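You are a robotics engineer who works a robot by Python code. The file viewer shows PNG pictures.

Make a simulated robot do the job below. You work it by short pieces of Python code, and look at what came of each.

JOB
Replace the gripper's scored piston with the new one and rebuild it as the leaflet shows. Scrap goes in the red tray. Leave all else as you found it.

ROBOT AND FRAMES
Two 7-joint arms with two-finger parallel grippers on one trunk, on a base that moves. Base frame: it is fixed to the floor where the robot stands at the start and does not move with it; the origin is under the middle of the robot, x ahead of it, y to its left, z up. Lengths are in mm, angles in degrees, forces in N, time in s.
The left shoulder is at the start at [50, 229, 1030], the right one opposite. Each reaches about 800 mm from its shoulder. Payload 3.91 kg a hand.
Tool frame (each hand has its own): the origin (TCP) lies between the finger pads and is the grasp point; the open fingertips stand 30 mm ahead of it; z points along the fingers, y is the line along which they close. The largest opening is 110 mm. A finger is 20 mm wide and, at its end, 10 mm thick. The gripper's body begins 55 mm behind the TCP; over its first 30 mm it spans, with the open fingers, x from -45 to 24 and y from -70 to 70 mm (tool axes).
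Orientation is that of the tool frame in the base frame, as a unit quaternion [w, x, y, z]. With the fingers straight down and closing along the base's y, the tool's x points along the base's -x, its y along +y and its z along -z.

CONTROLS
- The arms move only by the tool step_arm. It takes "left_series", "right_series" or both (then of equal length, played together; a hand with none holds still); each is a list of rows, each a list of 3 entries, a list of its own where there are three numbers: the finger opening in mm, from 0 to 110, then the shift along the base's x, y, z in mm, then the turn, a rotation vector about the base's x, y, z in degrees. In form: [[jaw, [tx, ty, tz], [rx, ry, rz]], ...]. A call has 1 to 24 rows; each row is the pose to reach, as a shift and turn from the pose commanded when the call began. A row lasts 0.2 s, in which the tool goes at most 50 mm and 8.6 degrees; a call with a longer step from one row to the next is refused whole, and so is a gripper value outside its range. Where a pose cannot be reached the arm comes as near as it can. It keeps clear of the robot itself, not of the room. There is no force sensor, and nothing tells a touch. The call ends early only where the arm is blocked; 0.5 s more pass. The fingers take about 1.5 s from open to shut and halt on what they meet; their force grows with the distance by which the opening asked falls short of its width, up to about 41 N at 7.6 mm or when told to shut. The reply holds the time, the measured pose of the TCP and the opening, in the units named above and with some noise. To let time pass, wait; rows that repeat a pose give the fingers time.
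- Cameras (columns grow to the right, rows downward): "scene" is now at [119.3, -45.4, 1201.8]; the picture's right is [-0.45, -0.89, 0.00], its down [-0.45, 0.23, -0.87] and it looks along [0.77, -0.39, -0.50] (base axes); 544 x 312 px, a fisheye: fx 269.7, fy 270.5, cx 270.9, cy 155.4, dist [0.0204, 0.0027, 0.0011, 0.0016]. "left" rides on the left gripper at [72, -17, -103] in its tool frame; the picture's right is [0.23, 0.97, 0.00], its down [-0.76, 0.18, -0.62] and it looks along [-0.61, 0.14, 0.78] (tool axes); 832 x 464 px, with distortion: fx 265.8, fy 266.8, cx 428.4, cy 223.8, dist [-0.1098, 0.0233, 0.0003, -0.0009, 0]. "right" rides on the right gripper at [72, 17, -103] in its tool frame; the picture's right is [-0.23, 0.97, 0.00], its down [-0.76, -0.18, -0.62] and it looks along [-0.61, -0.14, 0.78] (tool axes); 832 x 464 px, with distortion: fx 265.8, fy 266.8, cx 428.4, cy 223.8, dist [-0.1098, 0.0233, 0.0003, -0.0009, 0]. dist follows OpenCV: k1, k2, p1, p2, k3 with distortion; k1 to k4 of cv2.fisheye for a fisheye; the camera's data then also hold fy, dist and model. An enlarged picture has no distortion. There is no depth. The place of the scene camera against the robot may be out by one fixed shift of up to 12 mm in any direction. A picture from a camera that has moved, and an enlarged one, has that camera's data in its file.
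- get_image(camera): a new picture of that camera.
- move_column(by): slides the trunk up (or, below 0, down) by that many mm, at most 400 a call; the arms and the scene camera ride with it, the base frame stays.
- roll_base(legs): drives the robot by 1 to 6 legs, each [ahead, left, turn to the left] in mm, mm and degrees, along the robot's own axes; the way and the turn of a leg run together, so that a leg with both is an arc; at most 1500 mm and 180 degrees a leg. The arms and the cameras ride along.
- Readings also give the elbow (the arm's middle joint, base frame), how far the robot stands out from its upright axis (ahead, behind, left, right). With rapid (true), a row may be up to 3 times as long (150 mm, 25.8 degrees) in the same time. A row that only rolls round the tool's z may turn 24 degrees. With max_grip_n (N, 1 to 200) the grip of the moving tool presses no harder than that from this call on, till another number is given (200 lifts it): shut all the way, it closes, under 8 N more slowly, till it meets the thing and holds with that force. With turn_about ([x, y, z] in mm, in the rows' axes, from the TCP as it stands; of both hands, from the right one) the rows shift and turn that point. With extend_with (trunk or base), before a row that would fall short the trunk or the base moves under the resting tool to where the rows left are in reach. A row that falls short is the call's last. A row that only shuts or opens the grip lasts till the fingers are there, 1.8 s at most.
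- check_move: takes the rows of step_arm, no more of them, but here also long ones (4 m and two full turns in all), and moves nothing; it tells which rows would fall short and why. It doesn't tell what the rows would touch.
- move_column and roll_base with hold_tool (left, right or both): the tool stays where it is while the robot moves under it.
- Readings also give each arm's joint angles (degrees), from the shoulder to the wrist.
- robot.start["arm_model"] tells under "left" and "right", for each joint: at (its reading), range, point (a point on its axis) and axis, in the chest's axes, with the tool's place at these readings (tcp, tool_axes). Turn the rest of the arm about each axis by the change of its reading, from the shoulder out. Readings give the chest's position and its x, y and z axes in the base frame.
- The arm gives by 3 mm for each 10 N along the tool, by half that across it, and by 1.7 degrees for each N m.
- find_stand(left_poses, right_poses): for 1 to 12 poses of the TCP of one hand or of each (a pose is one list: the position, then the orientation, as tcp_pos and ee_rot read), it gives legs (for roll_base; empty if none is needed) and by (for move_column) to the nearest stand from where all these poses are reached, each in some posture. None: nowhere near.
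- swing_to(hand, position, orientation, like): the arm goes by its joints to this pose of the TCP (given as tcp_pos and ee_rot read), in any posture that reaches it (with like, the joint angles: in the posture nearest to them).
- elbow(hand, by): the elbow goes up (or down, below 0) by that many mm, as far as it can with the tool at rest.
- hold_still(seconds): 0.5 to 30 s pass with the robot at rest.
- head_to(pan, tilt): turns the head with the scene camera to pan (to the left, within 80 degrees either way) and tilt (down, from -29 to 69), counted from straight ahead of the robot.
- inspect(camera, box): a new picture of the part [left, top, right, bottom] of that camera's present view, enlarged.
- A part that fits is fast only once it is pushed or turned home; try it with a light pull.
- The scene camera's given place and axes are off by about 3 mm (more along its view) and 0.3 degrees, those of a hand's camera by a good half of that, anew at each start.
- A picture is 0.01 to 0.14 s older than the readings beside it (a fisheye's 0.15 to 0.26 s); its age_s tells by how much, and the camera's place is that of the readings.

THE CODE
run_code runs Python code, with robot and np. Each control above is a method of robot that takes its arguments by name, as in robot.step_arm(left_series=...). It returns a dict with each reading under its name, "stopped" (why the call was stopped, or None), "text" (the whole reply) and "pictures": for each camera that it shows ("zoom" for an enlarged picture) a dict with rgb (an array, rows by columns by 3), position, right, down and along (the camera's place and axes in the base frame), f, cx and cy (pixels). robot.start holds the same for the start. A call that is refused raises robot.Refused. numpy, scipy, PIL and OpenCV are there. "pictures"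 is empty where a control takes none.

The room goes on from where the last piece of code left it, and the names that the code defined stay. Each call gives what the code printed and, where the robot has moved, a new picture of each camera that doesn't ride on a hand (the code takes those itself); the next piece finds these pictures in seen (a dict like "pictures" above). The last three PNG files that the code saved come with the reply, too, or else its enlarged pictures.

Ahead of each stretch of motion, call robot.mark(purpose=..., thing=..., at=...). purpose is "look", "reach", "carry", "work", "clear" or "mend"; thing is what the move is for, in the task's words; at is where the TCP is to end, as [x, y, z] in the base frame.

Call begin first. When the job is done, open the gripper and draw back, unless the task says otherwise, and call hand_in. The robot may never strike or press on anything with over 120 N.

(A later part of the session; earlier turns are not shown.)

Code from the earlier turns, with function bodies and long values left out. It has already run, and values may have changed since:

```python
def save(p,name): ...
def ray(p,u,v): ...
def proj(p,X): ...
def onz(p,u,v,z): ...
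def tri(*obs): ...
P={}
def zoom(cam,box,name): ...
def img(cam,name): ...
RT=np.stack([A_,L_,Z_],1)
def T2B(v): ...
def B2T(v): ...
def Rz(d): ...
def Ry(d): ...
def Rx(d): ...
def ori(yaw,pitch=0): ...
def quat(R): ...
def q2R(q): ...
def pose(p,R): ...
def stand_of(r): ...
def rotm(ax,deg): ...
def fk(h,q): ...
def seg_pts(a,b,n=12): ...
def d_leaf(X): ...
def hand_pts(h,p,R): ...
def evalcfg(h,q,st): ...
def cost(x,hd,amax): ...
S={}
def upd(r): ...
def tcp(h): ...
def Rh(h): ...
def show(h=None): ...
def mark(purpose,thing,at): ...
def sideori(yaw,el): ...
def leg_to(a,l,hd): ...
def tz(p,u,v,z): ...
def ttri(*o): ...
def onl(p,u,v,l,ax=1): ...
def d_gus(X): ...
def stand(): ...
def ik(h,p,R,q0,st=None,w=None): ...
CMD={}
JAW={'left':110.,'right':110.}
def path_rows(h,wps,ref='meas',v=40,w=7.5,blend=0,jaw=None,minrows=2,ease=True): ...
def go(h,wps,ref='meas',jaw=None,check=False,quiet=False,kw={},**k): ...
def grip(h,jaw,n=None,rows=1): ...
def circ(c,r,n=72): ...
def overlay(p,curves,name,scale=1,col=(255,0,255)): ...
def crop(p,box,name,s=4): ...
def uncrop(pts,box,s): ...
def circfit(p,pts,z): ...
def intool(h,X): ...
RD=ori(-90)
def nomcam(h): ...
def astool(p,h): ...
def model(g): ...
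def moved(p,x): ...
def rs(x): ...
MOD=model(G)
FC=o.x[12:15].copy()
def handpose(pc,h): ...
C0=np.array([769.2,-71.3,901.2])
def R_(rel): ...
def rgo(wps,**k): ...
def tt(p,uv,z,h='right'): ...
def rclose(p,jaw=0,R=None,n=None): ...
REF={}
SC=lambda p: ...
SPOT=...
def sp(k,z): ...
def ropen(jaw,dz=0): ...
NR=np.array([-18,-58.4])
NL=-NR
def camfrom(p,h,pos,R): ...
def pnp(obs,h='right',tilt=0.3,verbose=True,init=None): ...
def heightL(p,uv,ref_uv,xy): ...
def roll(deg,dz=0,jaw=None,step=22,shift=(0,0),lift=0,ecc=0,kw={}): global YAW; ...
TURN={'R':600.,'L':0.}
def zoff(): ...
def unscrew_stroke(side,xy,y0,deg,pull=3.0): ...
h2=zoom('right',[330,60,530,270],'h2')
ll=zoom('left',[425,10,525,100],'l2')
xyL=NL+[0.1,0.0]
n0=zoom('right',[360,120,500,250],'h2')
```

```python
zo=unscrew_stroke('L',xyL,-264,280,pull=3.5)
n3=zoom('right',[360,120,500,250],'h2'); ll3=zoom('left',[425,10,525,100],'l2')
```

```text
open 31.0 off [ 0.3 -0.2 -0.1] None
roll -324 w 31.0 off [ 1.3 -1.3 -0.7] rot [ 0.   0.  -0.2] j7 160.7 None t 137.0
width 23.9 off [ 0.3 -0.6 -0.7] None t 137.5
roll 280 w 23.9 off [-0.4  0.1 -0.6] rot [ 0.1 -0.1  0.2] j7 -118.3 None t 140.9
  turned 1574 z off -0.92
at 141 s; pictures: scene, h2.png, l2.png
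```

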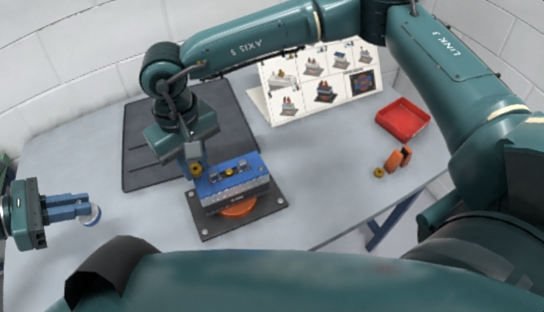

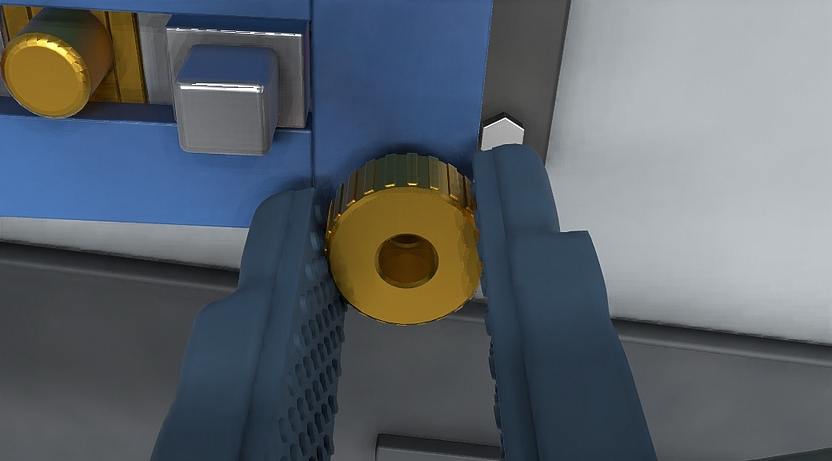

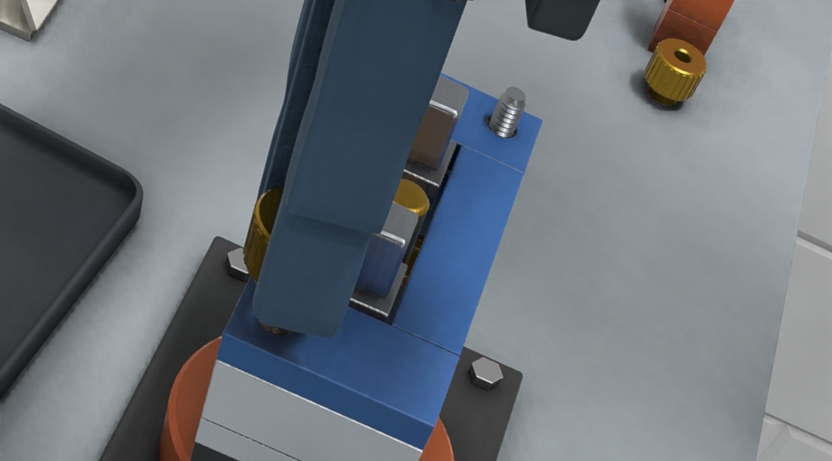

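```python
TAB=-102.6
p0=CMD['right'][0]
mark('carry','left knurled nut',sp('nutL',TAB+37))
rgo([(p0+[0,0,22],ori(16),12),(R_([-35,-110,74]),ori(-35)),(R_([-85,-285,-10]),ori(-84)),(sp('nutL',-42),ori(-90),28),(sp('nutL',TAB+37),ori(-90),12)],v=42,w=8.0)
REF['nutL_down']=zoom('right',[360,120,500,250],'h2')
mark('clear','left knurled nut',sp('nutL',-20))
ropen(36)
REF['nutL_rel']=zoom('right',[360,120,500,250],'h3')
YAW=-90
mark('reach','cover',R_([0,0,25.5]))
rows,end,j=path_rows('right',[(sp('nutL',-25),RD,28),(R_([-45,-170,66]),RD),(R_([0,-25,72]),RD),(R_([0,0,60]),RD,25),(R_([0,0,38]),RD,15)],'cmd',v=42,jaw=78)
rows[0][0]=rows[1][0]=36.
upd(robot.step_arm(right_series=rows)); CMD['right']=end; JAW['right']=j; show('right')
h2=zoom('right',[290,30,570,270],'h4')
```

```text
right tcp [ 676.3 -372.3  835.8] z [-0.003, 0.002, -1.0] y [1.0, -0.0, -0.003] w 23.9 q [87.5, 84.6, -118.8, 116.7, -105.3, 62.5, -55.3] elb [ 449. -507. 1170.]
t 144.9 stop None base [366.8  28.2] -1.4 chest z 1180.3
  rows 19 off target [-1.9  1.   0.2] rot [ 0.2  0.1 -0. ]
open 35.8 off [-1.6  1.   0.2] None
right tcp [769.1 -73.3 937.6] z [-0.001, -0.002, -1.0] y [1.0, 0.001, -0.001] w 78.2 q [96.8, 30.9, -107.9, 109.5, -89.2, 74.7, -13.8] elb [ 683. -349. 1206.]
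t 148.5 stop None base [366.8  28.2] -1.4 chest z 1180.8
at 149 s; pictures: scene, h2.png, h3.png, h4.png
```

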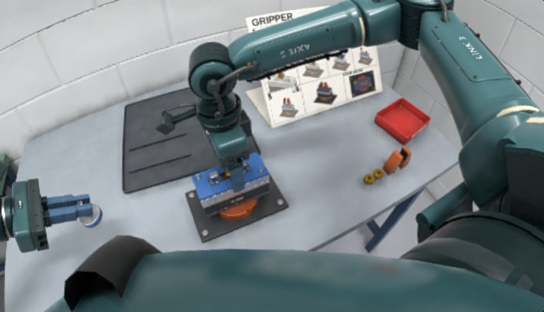

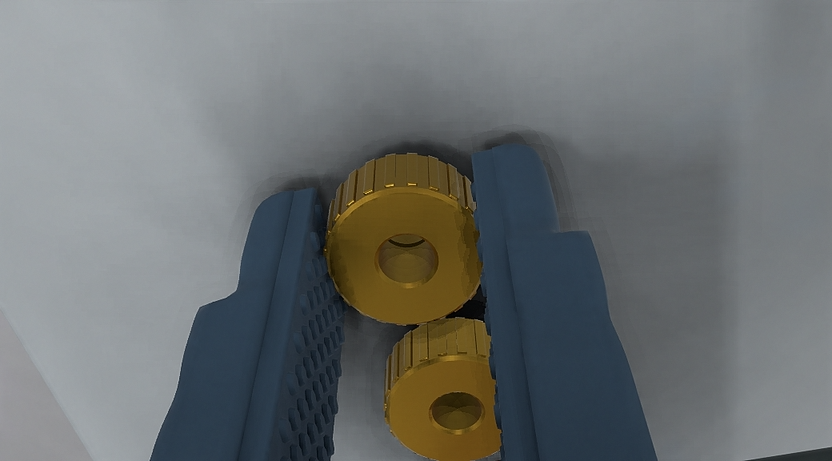

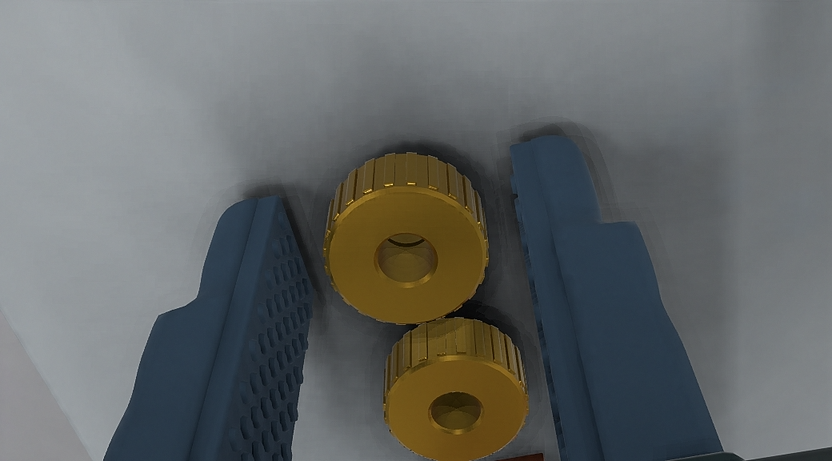

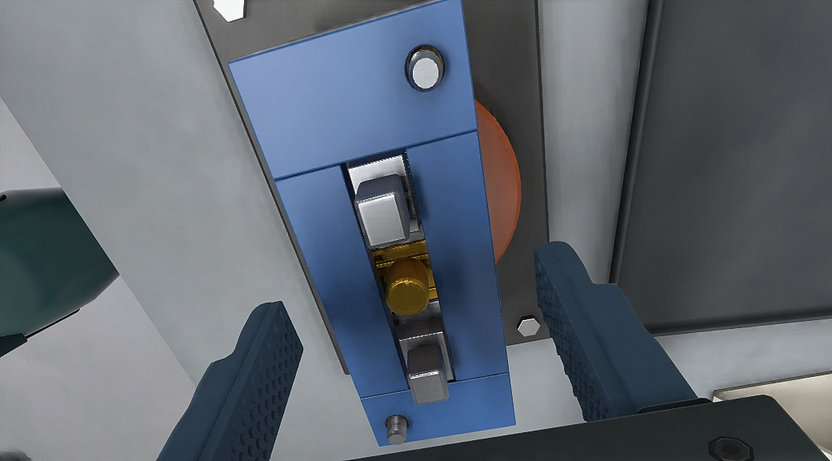

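```python
MOD['studL']=np.array([18.03,58.44,9.5]); MOD['studR']=np.array([-18.03,-58.44,9.5])
pH,RH=pnp([(h2,'covFL',228,63),(h2,'covFR',379,446),(h2,'covBR',515,425),(h2,'boltBR',528,326),(h2,'studL',426,73),(h2,'studR',396,437)],tilt=0.2)
zc=pH[2]
X=np.array([tt(h2,uv,zc) for uv in [(228,63),(379,446),(515,425),(463,0),(275,180),(478,131),(361,398),(509,373)]]); print(X.round(2))
X=np.array([tt(h2,uv,30) for uv in [(281,301),(303,348),(535,247),(537,291)]]); print(X.round(2))
REF['cover_open']=h2
```

```text
hand [ 0.6  -1.67 35.63] minus cmd [ 0.6  -1.67 -2.37] rot [-0.22  0.06  0.45] res [1.2, 0.5, 0.3, -0.8, -1.0, -1.1, -0.2, 0.6, -0.7, -1.3, 0.2, 2.7]
[[ 71.95 -28.79  35.63]
 [-67.86 -29.76  35.63]
 [-68.64  27.72  35.63]
 [ 70.66  29.33  35.63]
 [ 43.58 -28.75  35.63]
 [ 42.84  28.74  35.63]
 [-40.14 -29.22  35.63]
 [-40.97  28.17  35.63]]
[[  9.74 -40.04  30.  ]
 [ -9.1  -39.97  30.  ]
 [  9.41  40.2   30.  ]
 [ -5.43  39.77  30.  ]]
at 149 s; pictures: none, as the robot has not moved
```

```python
RD=ori(-90.2)
pC=R_([-0.4,1.4,26.2])
rgo([(pC,RD)],v=8,jaw=70)
rclose(pC)
REF['cover_seated']=zoom('right',[290,30,570,270],'h2'); REF['cover_seated_l']=zoom('left',[425,10,525,100],'l2'); s2=zoom('scene',[190,140,280,225],'s2')
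```

```text
right tcp [766.2 -71.  928.5] z [0.002, -0.001, -1.0] y [1.0, 0.001, 0.002] w 70.5 q [95.7, 30.4, -108.4, 109.2, -90.4, 73.8, -13.3] elb [ 683. -343. 1201.]
t 149.4 stop None base [366.8  28.2] -1.4 chest z 1180.8
  rows 3 off target [-1.6 -1.1  1.1] rot [-0.1 -0.1  0.3]
width 57.4 off [-1.7 -1.   1.1] None t 150.5
at 151 s; pictures: scene, h2.png, l2.png, s2.png
```

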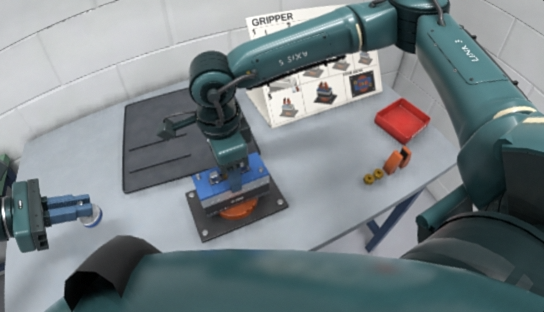

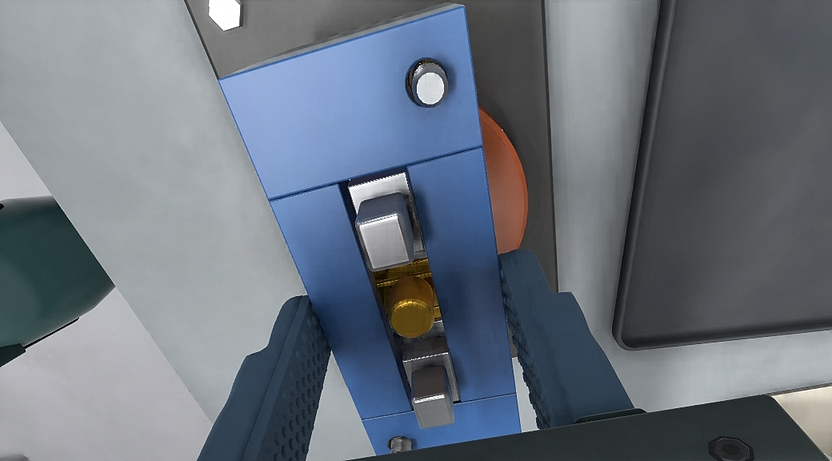

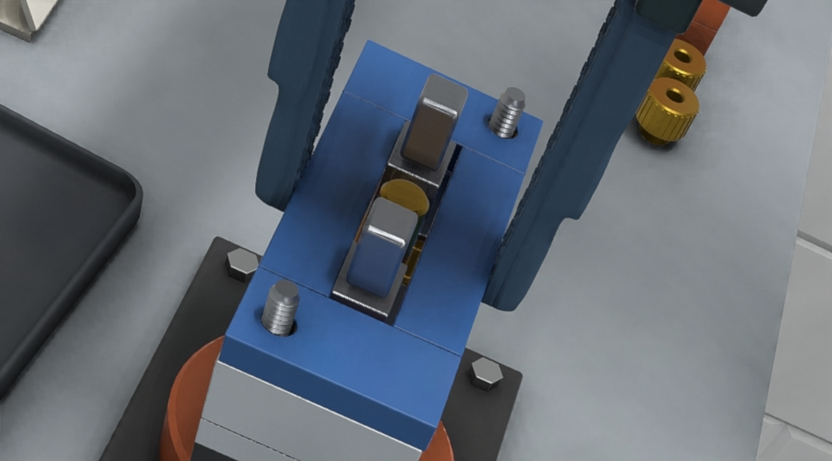

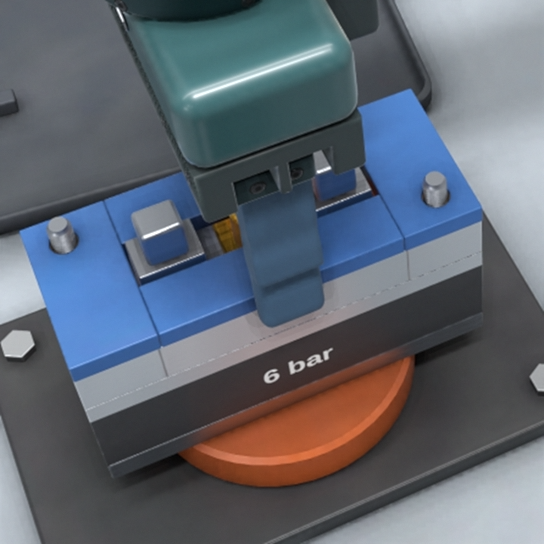

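```python
mark('work','cover',pC+[0,0,38])
rgo([(pC+[0,0,38],RD)],v=8)
REF['cover_up']=zoom('right',[290,30,570,270],'h2'); REF['cover_up_l']=zoom('left',[425,0,535,100],'l2'); REF['cover_up_s']=zoom('scene',[185,130,280,225],'s2')
```

```text
right tcp [767.5 -70.1 965.5] z [-0.001, -0.002, -1.0] y [1.0, -0.005, -0.001] w 57.4 q [99.2, 31.2, -105.3, 110.1, -86.0, 77.6, -13.4] elb [ 680. -350. 1219.]
t 152.2 stop None base [366.8  28.2] -1.4 chest z 1180.8
  rows 6 off target [-0.3 -0.2  0.1] rot [-0.1  0.1 -0.1]
at 152 s; pictures: scene, h2.png, l2.png, s2.png
```

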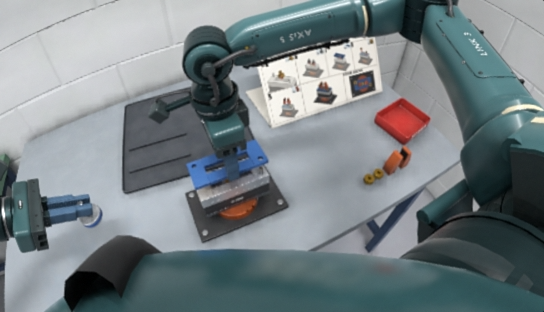

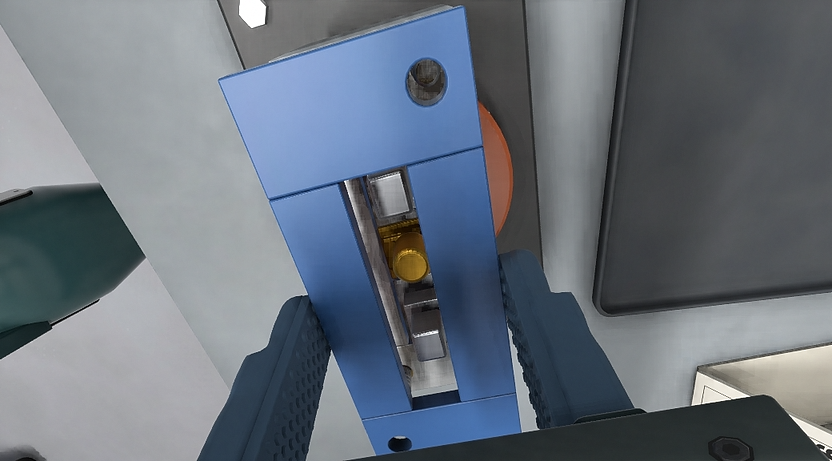

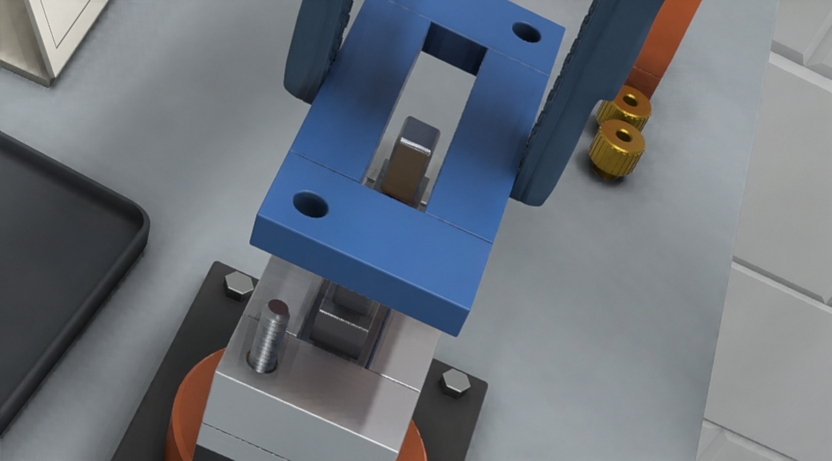

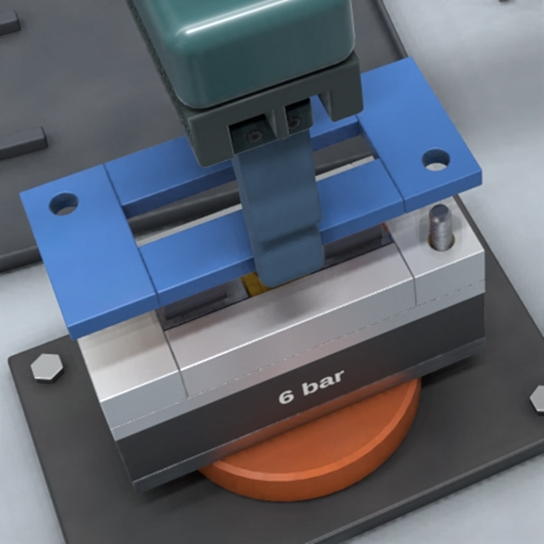

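```python
mark('carry','cover',sp('cover',TAB+31.8))
rgo([(pC+[0,-15,46],RD,20),(R_([-5,-200,70]),RD),(sp('cover',15),RD),(sp('cover',-48),RD,30),(sp('cover',TAB+31.8),RD,11)],v=40)
REF['cover_down']=zoom('right',[290,30,570,270],'h2')
mark('clear','cover',sp('cover',-30))
ropen(72)
REF['cover_rel']=zoom('right',[290,30,570,270],'h3')
def rgo2(wps,jaw,hold=2,**k):
    rows,end,j=path_rows('right',wps,'cmd',jaw=jaw,**k)
    for i in range(hold): rows[i][0]=float(JAW['right'])
    r=upd(robot.step_arm(right_series=rows)); CMD['right']=end; JAW['right']=j; show('right'); print('  rows',len(rows),'off',(tcp('right')-end[0]).round(1))
    if r['stopped']: print('STOPPED',r['text'])
mark('reach','right slide',R_([0,-28,38]))
rgo2([(sp('cover',-30),RD,28),(R_([0,-170,66]),RD),(R_([0,-50,74]),RD),(R_([0,-27,66]),RD,25),(R_([0,-27,58]),RD,12)],jaw=28,v=42)
h2=zoom('right',[330,30,530,270],'h4')
```

```text
right tcp [ 764.  -325.   832.7] z [-0.001, -0.002, -1.0] y [1.0, -0.005, -0.001] w 57.4 q [88.4, 65.4, -117.8, 104.0, -98.5, 62.0, -50.1] elb [ 547. -477. 1167.]
t 155.1 stop None base [366.8  28.1] -1.4 chest z 1180.2
  rows 13 off target [0.8 1.3 2.3] rot [-0.1  0.1 -0.1]
open 72.2 off [-1.   0.7 -0.9] None
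right tcp [768.8 -98.2 957.3] z [0.001, -0.003, -1.0] y [1.0, -0.006, 0.001] w 27.8 q [99.8, 36.1, -107.0, 112.1, -86.9, 76.7, -16.3] elb [ 664. -373. 1213.]
t 158.4 stop None base [366.8  28.1] -1.4 chest z 1177.7
  rows 11 off [ 0.6  0.1 -1.9]
at 158 s; pictures: scene, h2.png, h3.png, h4.png
```

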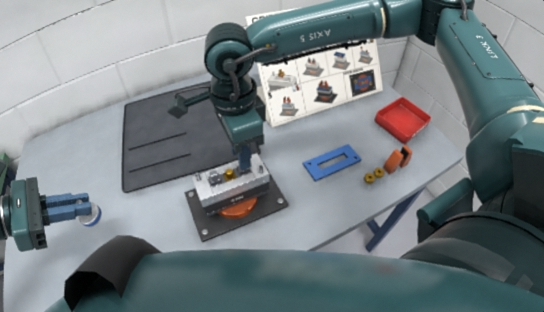

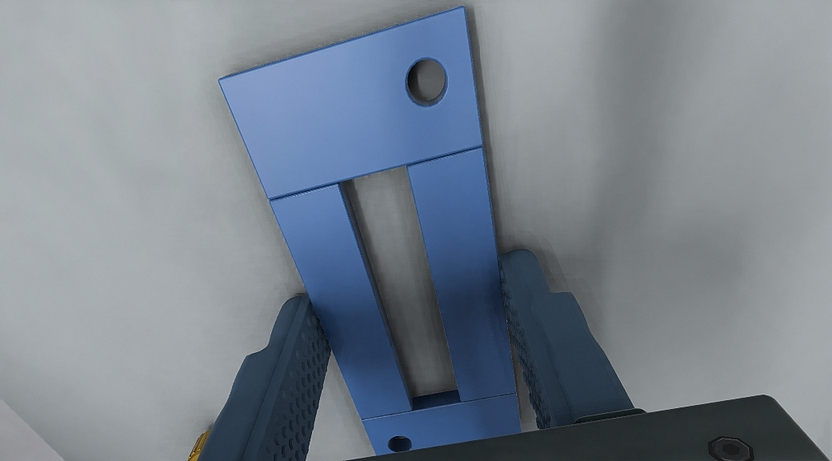

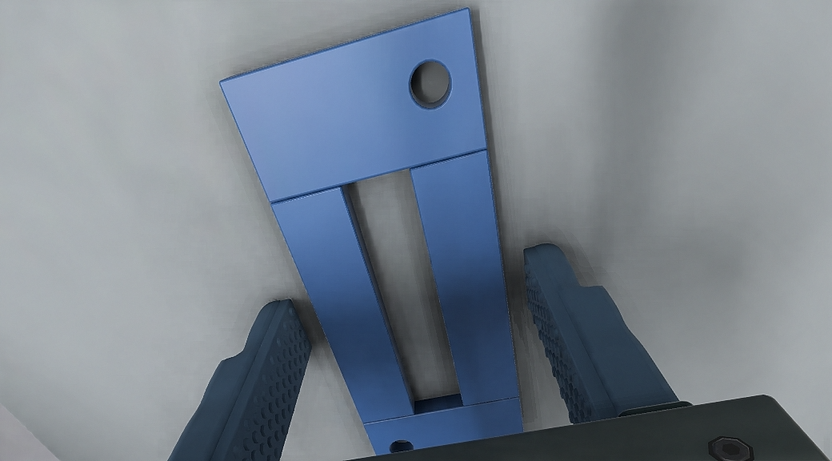

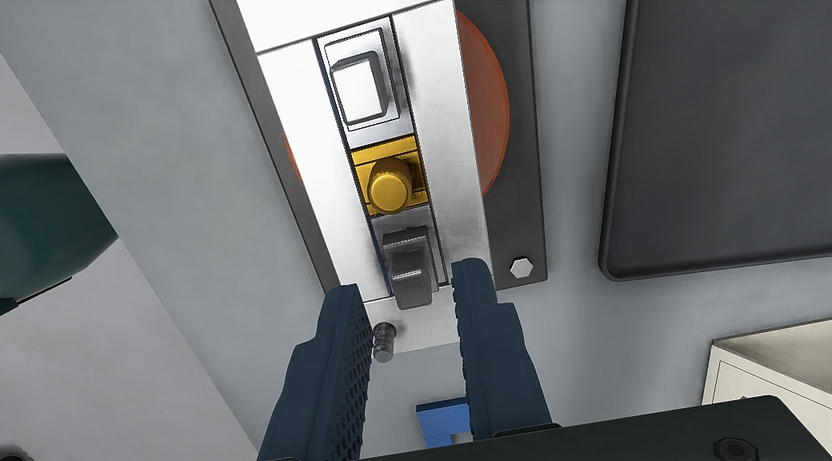

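```python
REF['pocket']=zoom('right',[375,40,465,215],'h2'); REF['pocket_s']=zoom('scene',[200,150,260,205],'s2'); REF['pocket_l']=zoom('left',[440,15,505,85],'l2')
hh=P['h4']
MOD['housBR']=np.array([29,-70,-8.]); MOD['housFR']=np.array([-29,-70,-8.]); MOD['housBL']=np.array([29,70,-8.]); MOD['housFL']=np.array([-29,70,-8.])
pH,RH=pnp([(hh,'boltBR',521,267),(hh,'studR',383,355),(hh,'knob',389,191)],tilt=0.15)
```

```text
hand [  0.23 -28.05  56.88] minus cmd [ 0.23 -1.05 -1.12] rot [0.01 0.01 0.08] res [-0.1, -0.1, 0.1, 0.0, -0.0, 0.0]
at 158 s; pictures: h2.png, s2.png, l2.png
```

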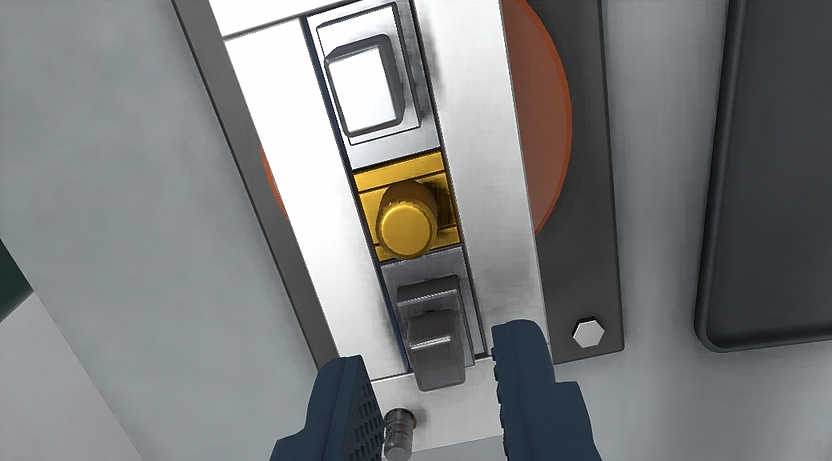

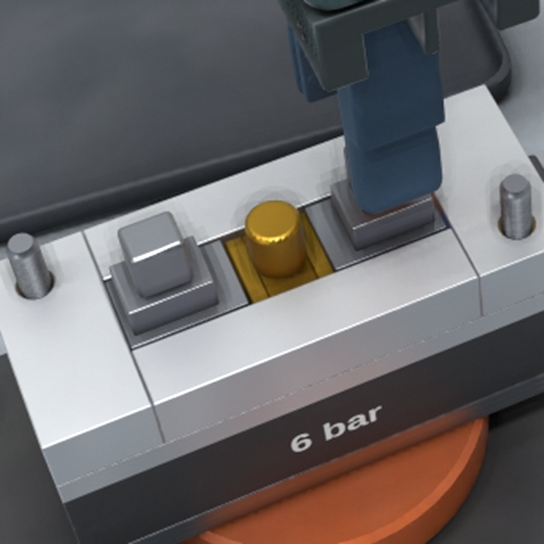

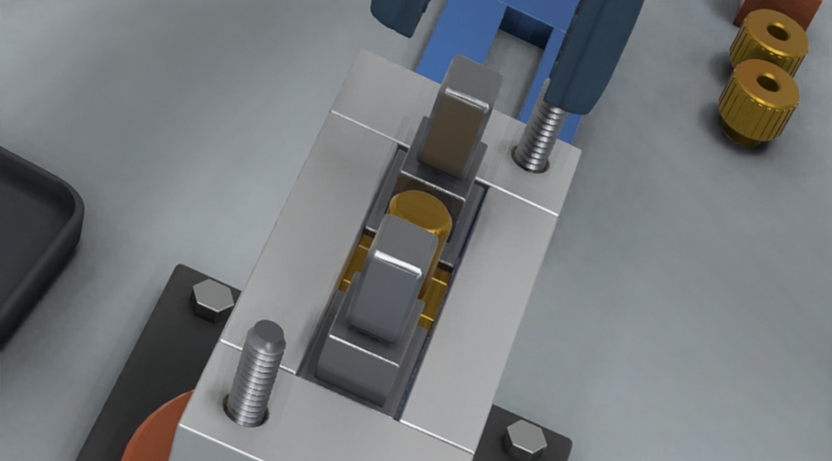

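```python
pk=camfrom(REF['pocket'],'right',pH,RH)
for nm,uvs,z in [('pocket',[(301,17),(408,373),(493,354),(413,0)],-8),('housing edges',[(223,38),(372,380),(501,0),(549,343)],-8),('tenR',[(411,346),(456,337),(421,392),(466,382)],19),('tenL',[(326,63),(381,47),(345,137),(396,121)],19),('slideL body',[(306,17),(353,171),(441,149),(410,0)],-8.5),('slideR body',[(381,267),(463,247),(485,353)],-8.5),('wedge top',[(360,195),(447,172),(373,249),(458,227)],-10),('knob',[(406,228),(377,232),(435,224)],6)]:
    X=np.array([onz(pk,*uv,z) for uv in uvs]); print(nm,X[:,:2].round(1).tolist(),X.mean(0))
# tenon top by the left camera
lp=REF['pocket_l']; print('tenR',heightL(lp,(473,78),(361,49),(0,-28)),'tenL',heightL(lp,(403,240),(361,49),(0,28)),'knob',heightL(lp,(421,210),(361,49),(0,0)), '(add -8: tied to the housing corner)')
```

```text
pocket [[-11.7, 42.3], [-11.7, -43.7], [13.1, -43.4], [11.7, 39.7]] [ 0.34 -1.29 -8.  ]
housing edges [[-29.0, 42.7], [-22.4, -43.5], [29.3, 35.5], [28.8, -43.7]] [ 1.66 -2.26 -8.  ]
tenR [[-4.4, -22.6], [6.4, -22.8], [-5.2, -35.2], [6.2, -35.0]] [  0.76 -28.93  19.  ]
tenL [[-4.9, 35.3], [5.5, 35.3], [-5.4, 23.0], [4.9, 23.4]] [ 0.01 29.25 19.  ]
slideL body [[-10.8, 42.0], [-10.5, 11.3], [10.9, 11.1], [11.1, 39.8]] [ 0.17 26.03 -8.5 ]
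slideR body [[-10.6, -12.4], [11.1, -12.3], [10.9, -42.8]] [  3.82 -22.53  -8.5 ]
wedge top [[-10.8, 5.4], [11.1, 5.5], [-11.5, -8.0], [10.9, -7.6]] [ -0.08  -1.18 -10.  ]
knob [[0.0, -0.1], [-6.7, 0.6], [6.6, -0.8]] [-0.01 -0.11  6.  ]
tenR [  1.   -27.97  24.69] tenL [ 1.28 28.04 23.72] knob [ 0.84  0.02 13.89] (add -8: tied to the housing corner)
at 158 s; pictures: none, as the robot has not moved
```

```python
pSR=R_([0.1,-27.2,36.4])
rgo([(pSR,RD)],v=10,quiet=True)
rclose(pSR)
BOX=[340,50,510,270]
REF['slideR_seated']=zoom('right',BOX,'h2')
if 8<S['right_width']<14:
    mark('work','right slide',pSR+[0,0,30])
    rgo([(pSR+[0,0,30],RD)],v=8)
    REF['slideR_up']=zoom('right',BOX,'h3'); REF['slideR_up_s']=zoom('scene',[200,140,265,205],'s2'); REF['slideR_up_l']=zoom('left',[440,0,515,85],'l2')
```

```text
width 11.3 off [ 0.3 -0.1  0.1] None t 160.3
right tcp [768.5 -97.1 968.2] z [-0.001, -0.002, -1.0] y [1.0, -0.006, -0.001] w 11.3 q [100.3, 36.1, -105.8, 112.3, -85.9, 78.0, -16.3] elb [ 665. -373. 1217.]
t 161.6 stop None base [366.8  28.2] -1.4 chest z 1177.7
  rows 5 off target [0.2 1.4 0.6] rot [-0.1  0.1 -0.1]
at 162 s; pictures: scene, h3.png, s2.png, l2.png
```

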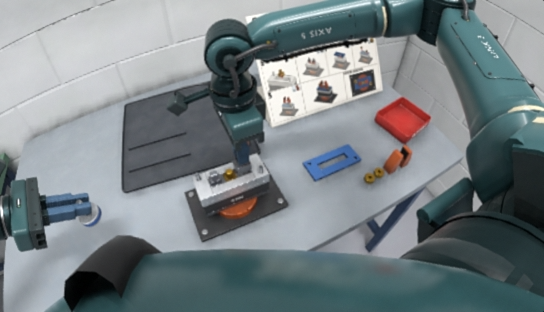

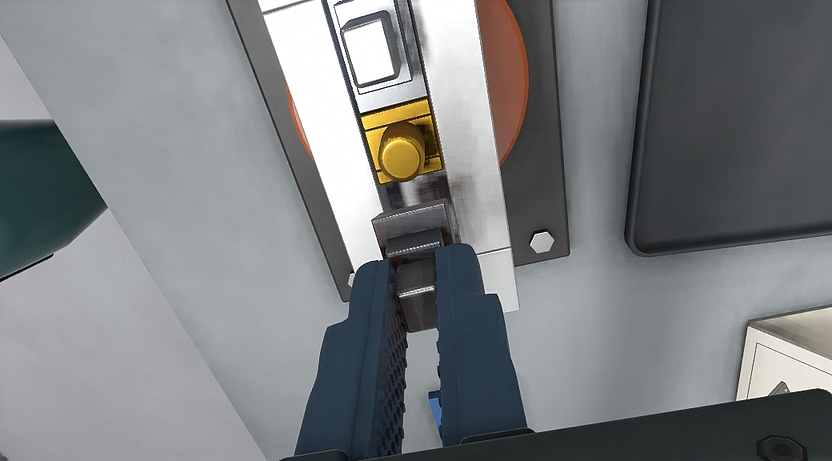

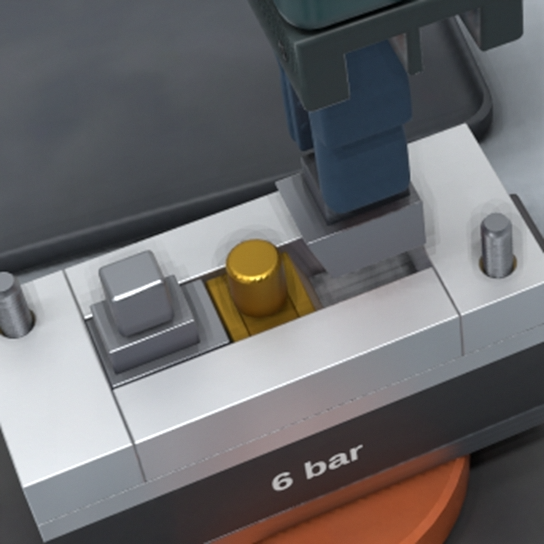

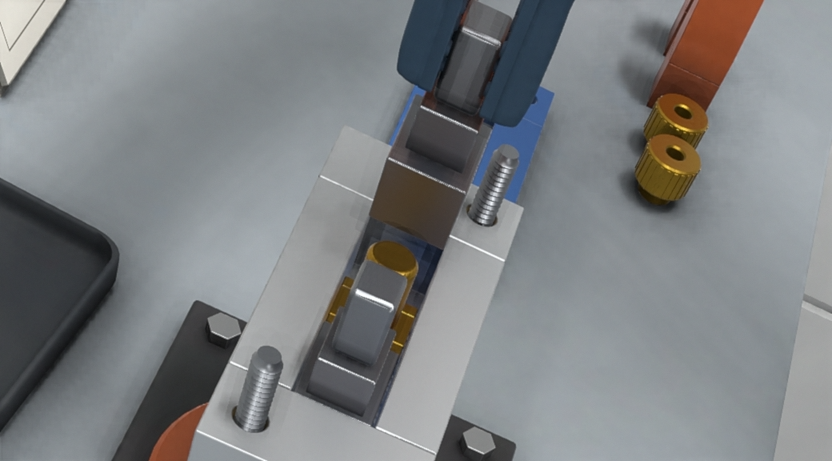

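```python
c=SC(REF['slideR_up_s'])
for nm,uv,a_ in [('body TL',(307,243),-10.6),('body TR',(421,203),-10.6),('body BL',(331,275),-10.6),('body BR',(425,243),-10.6),('housing top edge',(459,316),-29),('seam',(462,352),-29),('pocket front edge',(434,267),-12)]: print(nm,onl(c,*uv,FC[0]+a_,0)-FC)
```

```text
body TL [-10.6  -11.36  21.99]
body TR [-10.6  -41.32  21.1 ]
body BL [-10.6  -16.15   6.14]
body BR [-10.6  -41.51   4.73]
housing top edge [-29.   -42.34  -4.21]
seam [-29.   -42.54 -20.3 ]
pocket front edge [-12.   -42.91  -4.55]
at 162 s; pictures: none, as the robot has not moved
```

```python
mark('carry','right slide',sp('slideR',TAB+60.5))
rgo([(pSR+[0,-3,48],RD,20),(R_([-40,-140,84]),RD),(R_([-85,-255,20]),RD),(sp('slideR',-18),RD,28),(sp('slideR',TAB+60.5),RD,11)],v=42)
REF['slideR_down']=zoom('right',BOX,'h2')
mark('clear','right slide',sp('slideR',-10))
ropen(28)
REF['slideR_rel']=zoom('right',BOX,'h3')
mark('reach','left slide',R_([0,28,36.4]))
rgo([(sp('slideR',-8),RD,28),(R_([-45,-140,66]),RD),(R_([0,5,74]),RD),(R_([0.3,29.5,66]),RD,25),(R_([0.3,29.5,56]),RD,12)],v=42)
hh=zoom('right',[330,30,530,270],'h4')
```

```text
right tcp [ 679.3 -337.4  860. ] z [-0.001, -0.002, -1.0] y [1.0, -0.006, -0.001] w 11.3 q [92.0, 82.5, -119.0, 122.7, -105.3, 67.3, -47.6] elb [ 460. -505. 1170.]
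t 164.4 stop None base [366.8  28.2] -1.4 chest z 1178.0
  rows 12 off target [ 1.1 -1.1  0.9] rot [-0.1  0.1 -0.1]
open 28.0 off [ 0.8 -1.5  0.1] None
right tcp [766.2 -40.3 955.4] z [0.0, 0.0, -1.0] y [1.0, -0.007, 0.0] w 28.0 q [98.5, 25.6, -105.8, 107.6, -86.2, 76.3, -10.3] elb [ 692. -320. 1215.]
t 167.7 stop None base [366.8  28.1] -1.4 chest z 1179.8
  rows 12 off target [-2.3  1.5 -1.8] rot [ 0.   0.  -0.2]
at 168 s; pictures: scene, h2.png, h3.png, h4.png
```

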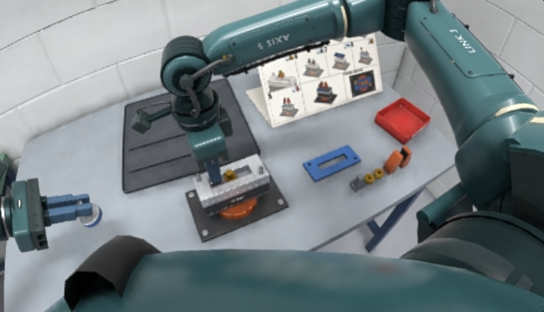

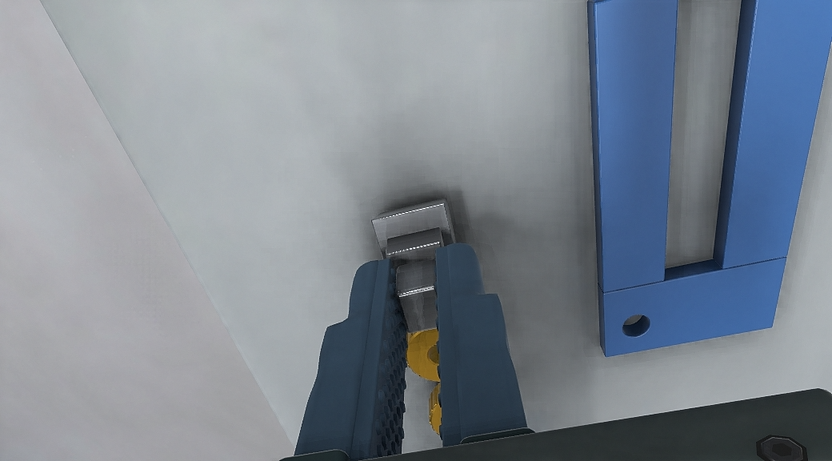

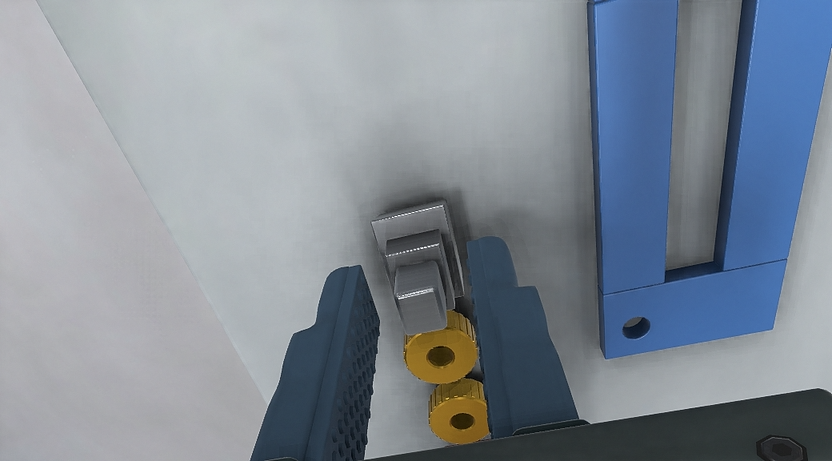

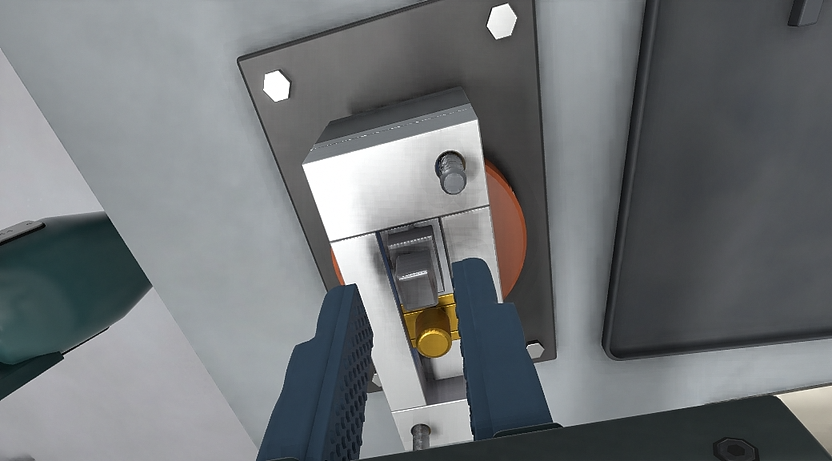

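```python
pH,RH=pnp([(hh,'boltFL',276,86),(hh,'boltBL',502,21),(hh,'boltBR',534,350),(hh,'studL',453,182),(hh,'knob',434,343),(hh,'housFL',303,164),(hh,'housBL',478,119)],tilt=0.2)
pk=camfrom(hh,'right',pH,RH)
for nm,uvs,z in [('tenL',[(396,279),(431,271),(404,311),(438,304)],16.5),('pocket',[(375,233),(440,217)],-8)]:
    X=np.array([onz(pk,*uv,z) for uv in uvs]); print(nm,X[:,:2].round(1).tolist(),X.mean(0))
```

```text
hand [-1.87 30.72 54.68] minus cmd [-2.17  1.22 -1.32] rot [-0.19  0.07  0.07] res [1.1, 0.3, -0.6, 0.6, -0.4, -0.0, 0.7, -0.1, 0.1, 0.3, -1.2, 0.1, 0.2, -0.8]
tenL [[-5.7, 34.9], [5.9, 35.1], [-6.1, 22.7], [5.7, 22.7]] [-0.04 28.84 16.5 ]
pocket [[-12.2, 42.1], [11.5, 42.4]] [-0.39 42.24 -8.  ]
at 168 s; pictures: none, as the robot has not moved
```

```python
pSL=CMD['right'][0]+[1.8,-2.0,35.2-pH[2]]
rgo([(pSL,RD)],v=10,quiet=True)
REF['slideL_open']=zoom('right',[330,30,530,270],'h4')
rclose(pSL)
REF['slideL_seated']=zoom('right',BOX,'h2')
if 8<S['right_width']<14:
    mark('work','left slide',pSL+[0,0,30])
    rgo([(pSL+[0,0,30],RD)],v=8)
    REF['slideL_up']=zoom('right',BOX,'h3')
```

```text
width 11.3 off [ 0.1 -0.   0.2] None t 169.5
right tcp [770.2 -43.3 967.3] z [0.002, -0.001, -1.0] y [1.0, -0.006, 0.002] w 11.3 q [99.3, 26.5, -104.7, 107.5, -85.2, 77.6, -11.4] elb [ 692. -327. 1221.]
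t 170.8 stop None base [366.8  28.1] -1.4 chest z 1179.8
  rows 5 off target [-0.1  0.5 -0.4] rot [-0.1 -0.1 -0.1]
at 171 s; pictures: scene, h4.png, h2.png, h3.png
```

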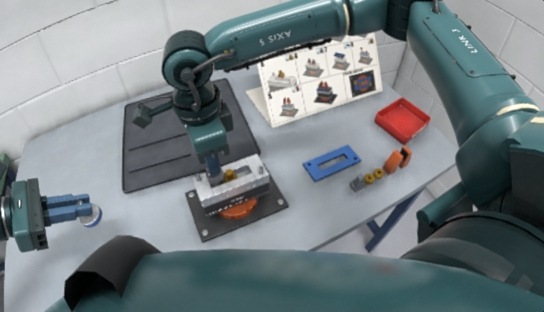

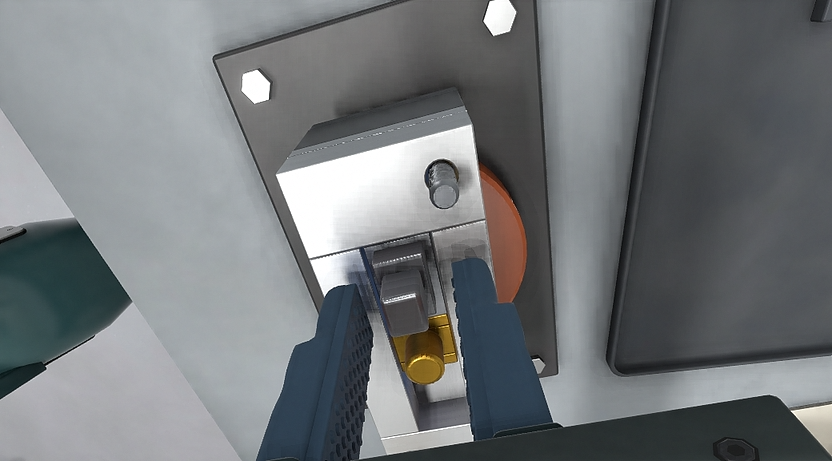

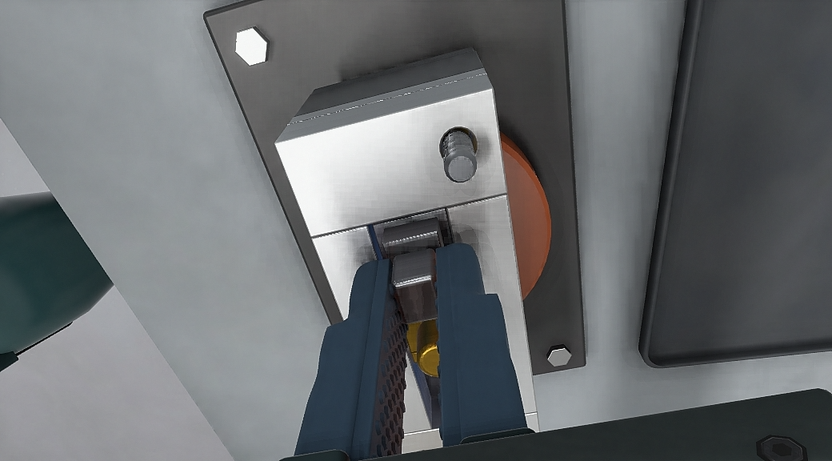

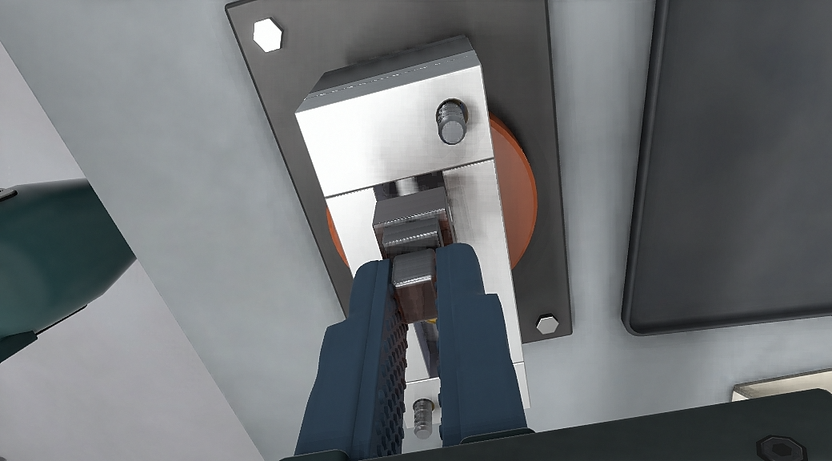

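```python
p_=REF['slideL_open']; ini=(pSL-C0,RT.T@RD)
pnp([(p_,'boltFL',256,86),(p_,'boltBL',500,17),(p_,'studL',445,196),(p_,'knob',425,369),(p_,'housFL',277,176),(p_,'housBL',472,125)],tilt=0.2,init=ini)
p_=REF['slideL_seated']
pnp([(p_,'boltFL',252,46),(p_,'boltBR',559,355),(p_,'studL',461,169),(p_,'housFL',276,143),(p_,'housBL',492,89)],tilt=0.2,init=ini)
p_=REF['slideL_up']
pnp([(p_,'boltFL',268,35),(p_,'boltBR',547,324),(p_,'studL',452,132),(p_,'housFL',295,113),(p_,'housBL',481,66),(p_,'studR',422,431)],tilt=0.2)
for k,uvs in (('slideL_up',[(395,286),(434,278),(403,322),(437,318)]),('slideR_up',[(398,296),(435,288),(408,332),(438,327)])): print(k,np.array([tt(REF[k],uv,18.6) for uv in uvs]).round(1).tolist())
```

```text
hand [ 1.36 27.96 35.8 ] minus cmd [-0.74  0.46 -0.72] rot [-0.29  0.02  0.21] res [0.8, 1.0, -0.6, 0.4, -0.2, 0.4, 0.1, 0.4, -0.7, -1.2, 0.7, -0.6]
hand [ 0.89 28.12 36.19] minus cmd [-1.21  0.62 -0.33] rot [-0.27  0.09  0.29] res [0.9, 0.7, -1.0, 0.4, 0.4, -1.0, -1.0, 0.9, 0.3, -0.5]
hand [ 1.52 27.81 67.21] minus cmd [-0.58  0.31  0.7 ] rot [-0.19  0.01  0.44] res [1.7, -0.1, -1.3, -0.1, 1.0, -0.6, -0.5, 0.4, -1.6, -0.5, 0.6, 1.2]
slideL_up [[7.2, -5.2, 18.6], [7.2, 5.2, 18.6], [-4.1, -6.0, 18.6], [-5.0, 3.3, 18.6]]
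slideR_up [[4.1, -5.2, 18.6], [4.3, 4.8, 18.6], [-7.7, -5.5, 18.6], [-7.9, 3.0, 18.6]]
at 171 s; pictures: none, as the robot has not moved
```

```python
SPOT['slideL']=np.array([-90,-218.]); SPOT['wedge']=np.array([-90,-176.])
mark('carry','left slide',sp('slideL',TAB+61.6))
rgo([(pSL+[0,-3,50],RD,20),(R_([-40,-110,86]),RD),(R_([-85,-208,25]),RD),(sp('slideL',-15),RD,28),(sp('slideL',TAB+61.6),RD,11)],v=42)
REF['slideL_down']=zoom('right',BOX,'h2')
mark('clear','left slide',sp('slideL',-10))
ropen(28)
REF['slideL_rel']=zoom('right',BOX,'h3')
mark('reach','wedge',R_([0,0,26]))
rgo([(sp('slideL',-8),RD,28),(R_([-45,-130,58]),RD),(R_([0,-15,66]),RD),(R_([1,0,60]),RD,25),(R_([1,0,44]),RD,12)],v=42)
hh=zoom('right',[330,30,530,270],'h4')
```

```text
right tcp [ 679.5 -290.7  859.2] z [0.001, -0.003, -1.0] y [1.0, -0.007, 0.001] w 11.3 q [89.2, 75.3, -117.7, 126.0, -107.9, 67.6, -36.5] elb [ 500. -499. 1171.]
t 173.7 stop None base [366.8  28.1] -1.4 chest z 1180.3
  rows 13 off target [ 1.3 -1.4 -1. ] rot [-0.2  0.  -0.2]
open 28.2 off [ 1.2 -1.3 -0.9] None
right tcp [768.9 -72.1 945.1] z [-0.002, -0.003, -1.0] y [1.0, -0.006, -0.002] w 28.2 q [96.8, 31.2, -106.4, 109.9, -88.8, 76.1, -13.2] elb [ 682. -352. 1208.]
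t 176.9 stop None base [366.8  28.2] -1.4 chest z 1180.1
  rows 10 off target [-0.3 -0.8 -0.1] rot [-0.1  0.2 -0.1]
at 177 s; pictures: scene, h2.png, h3.png, h4.png
```

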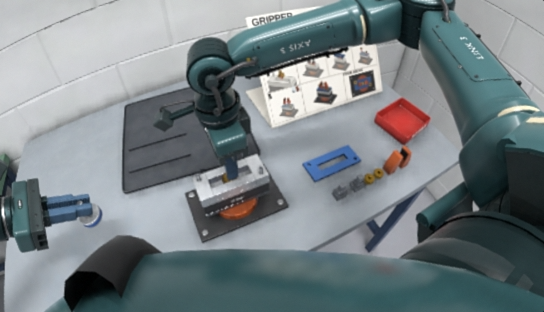

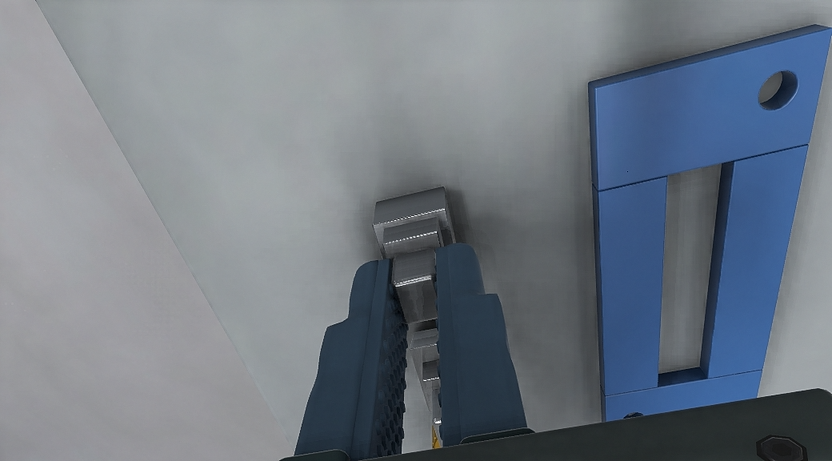

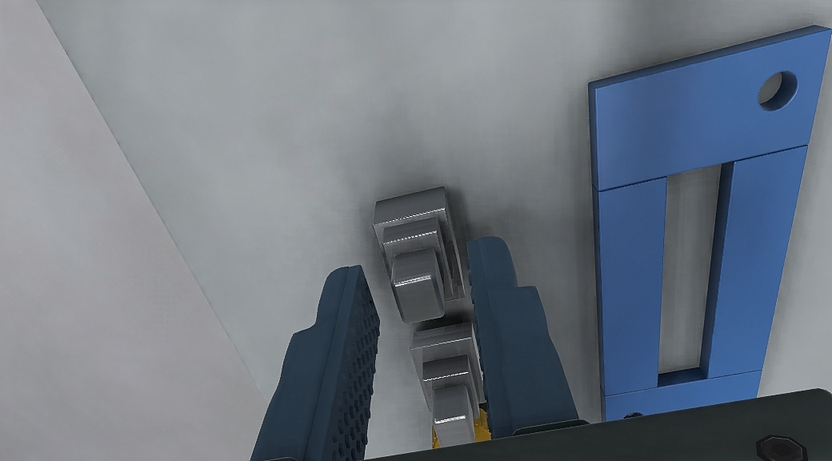

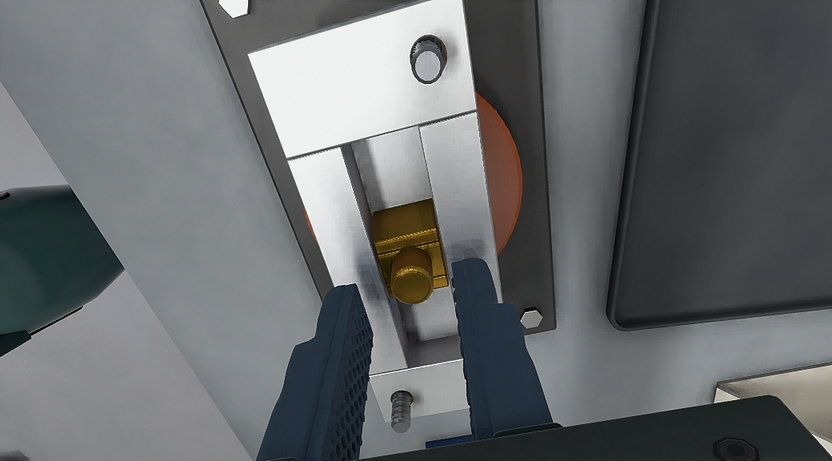

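```python
pH,RH=pnp([(hh,'boltBR',531,318),(hh,'studL',428,67),(hh,'studR',401,426),(hh,'knob',412,286),(hh,'housFL',248,54)],tilt=0.2)
REF['wedge_open']=hh; REF['wedge_open_pose']=(pH,RH)
REF['wedge_z']=zoom('right',[390,120,470,220],'h2'); REF['wedge_l']=zoom('left',[440,15,505,85],'l2'); REF['wedge_s']=zoom('scene',[200,150,260,205],'s2')
```

```text
hand [-0.46 -0.82 44.22] minus cmd [-1.46 -0.82  0.22] rot [-0.13  0.15  0.32] res [-0.7, 0.5, 0.8, -1.2, 0.0, 0.2, -0.5, -0.6, -0.2, 1.5]
at 177 s; pictures: h2.png, l2.png, s2.png
```

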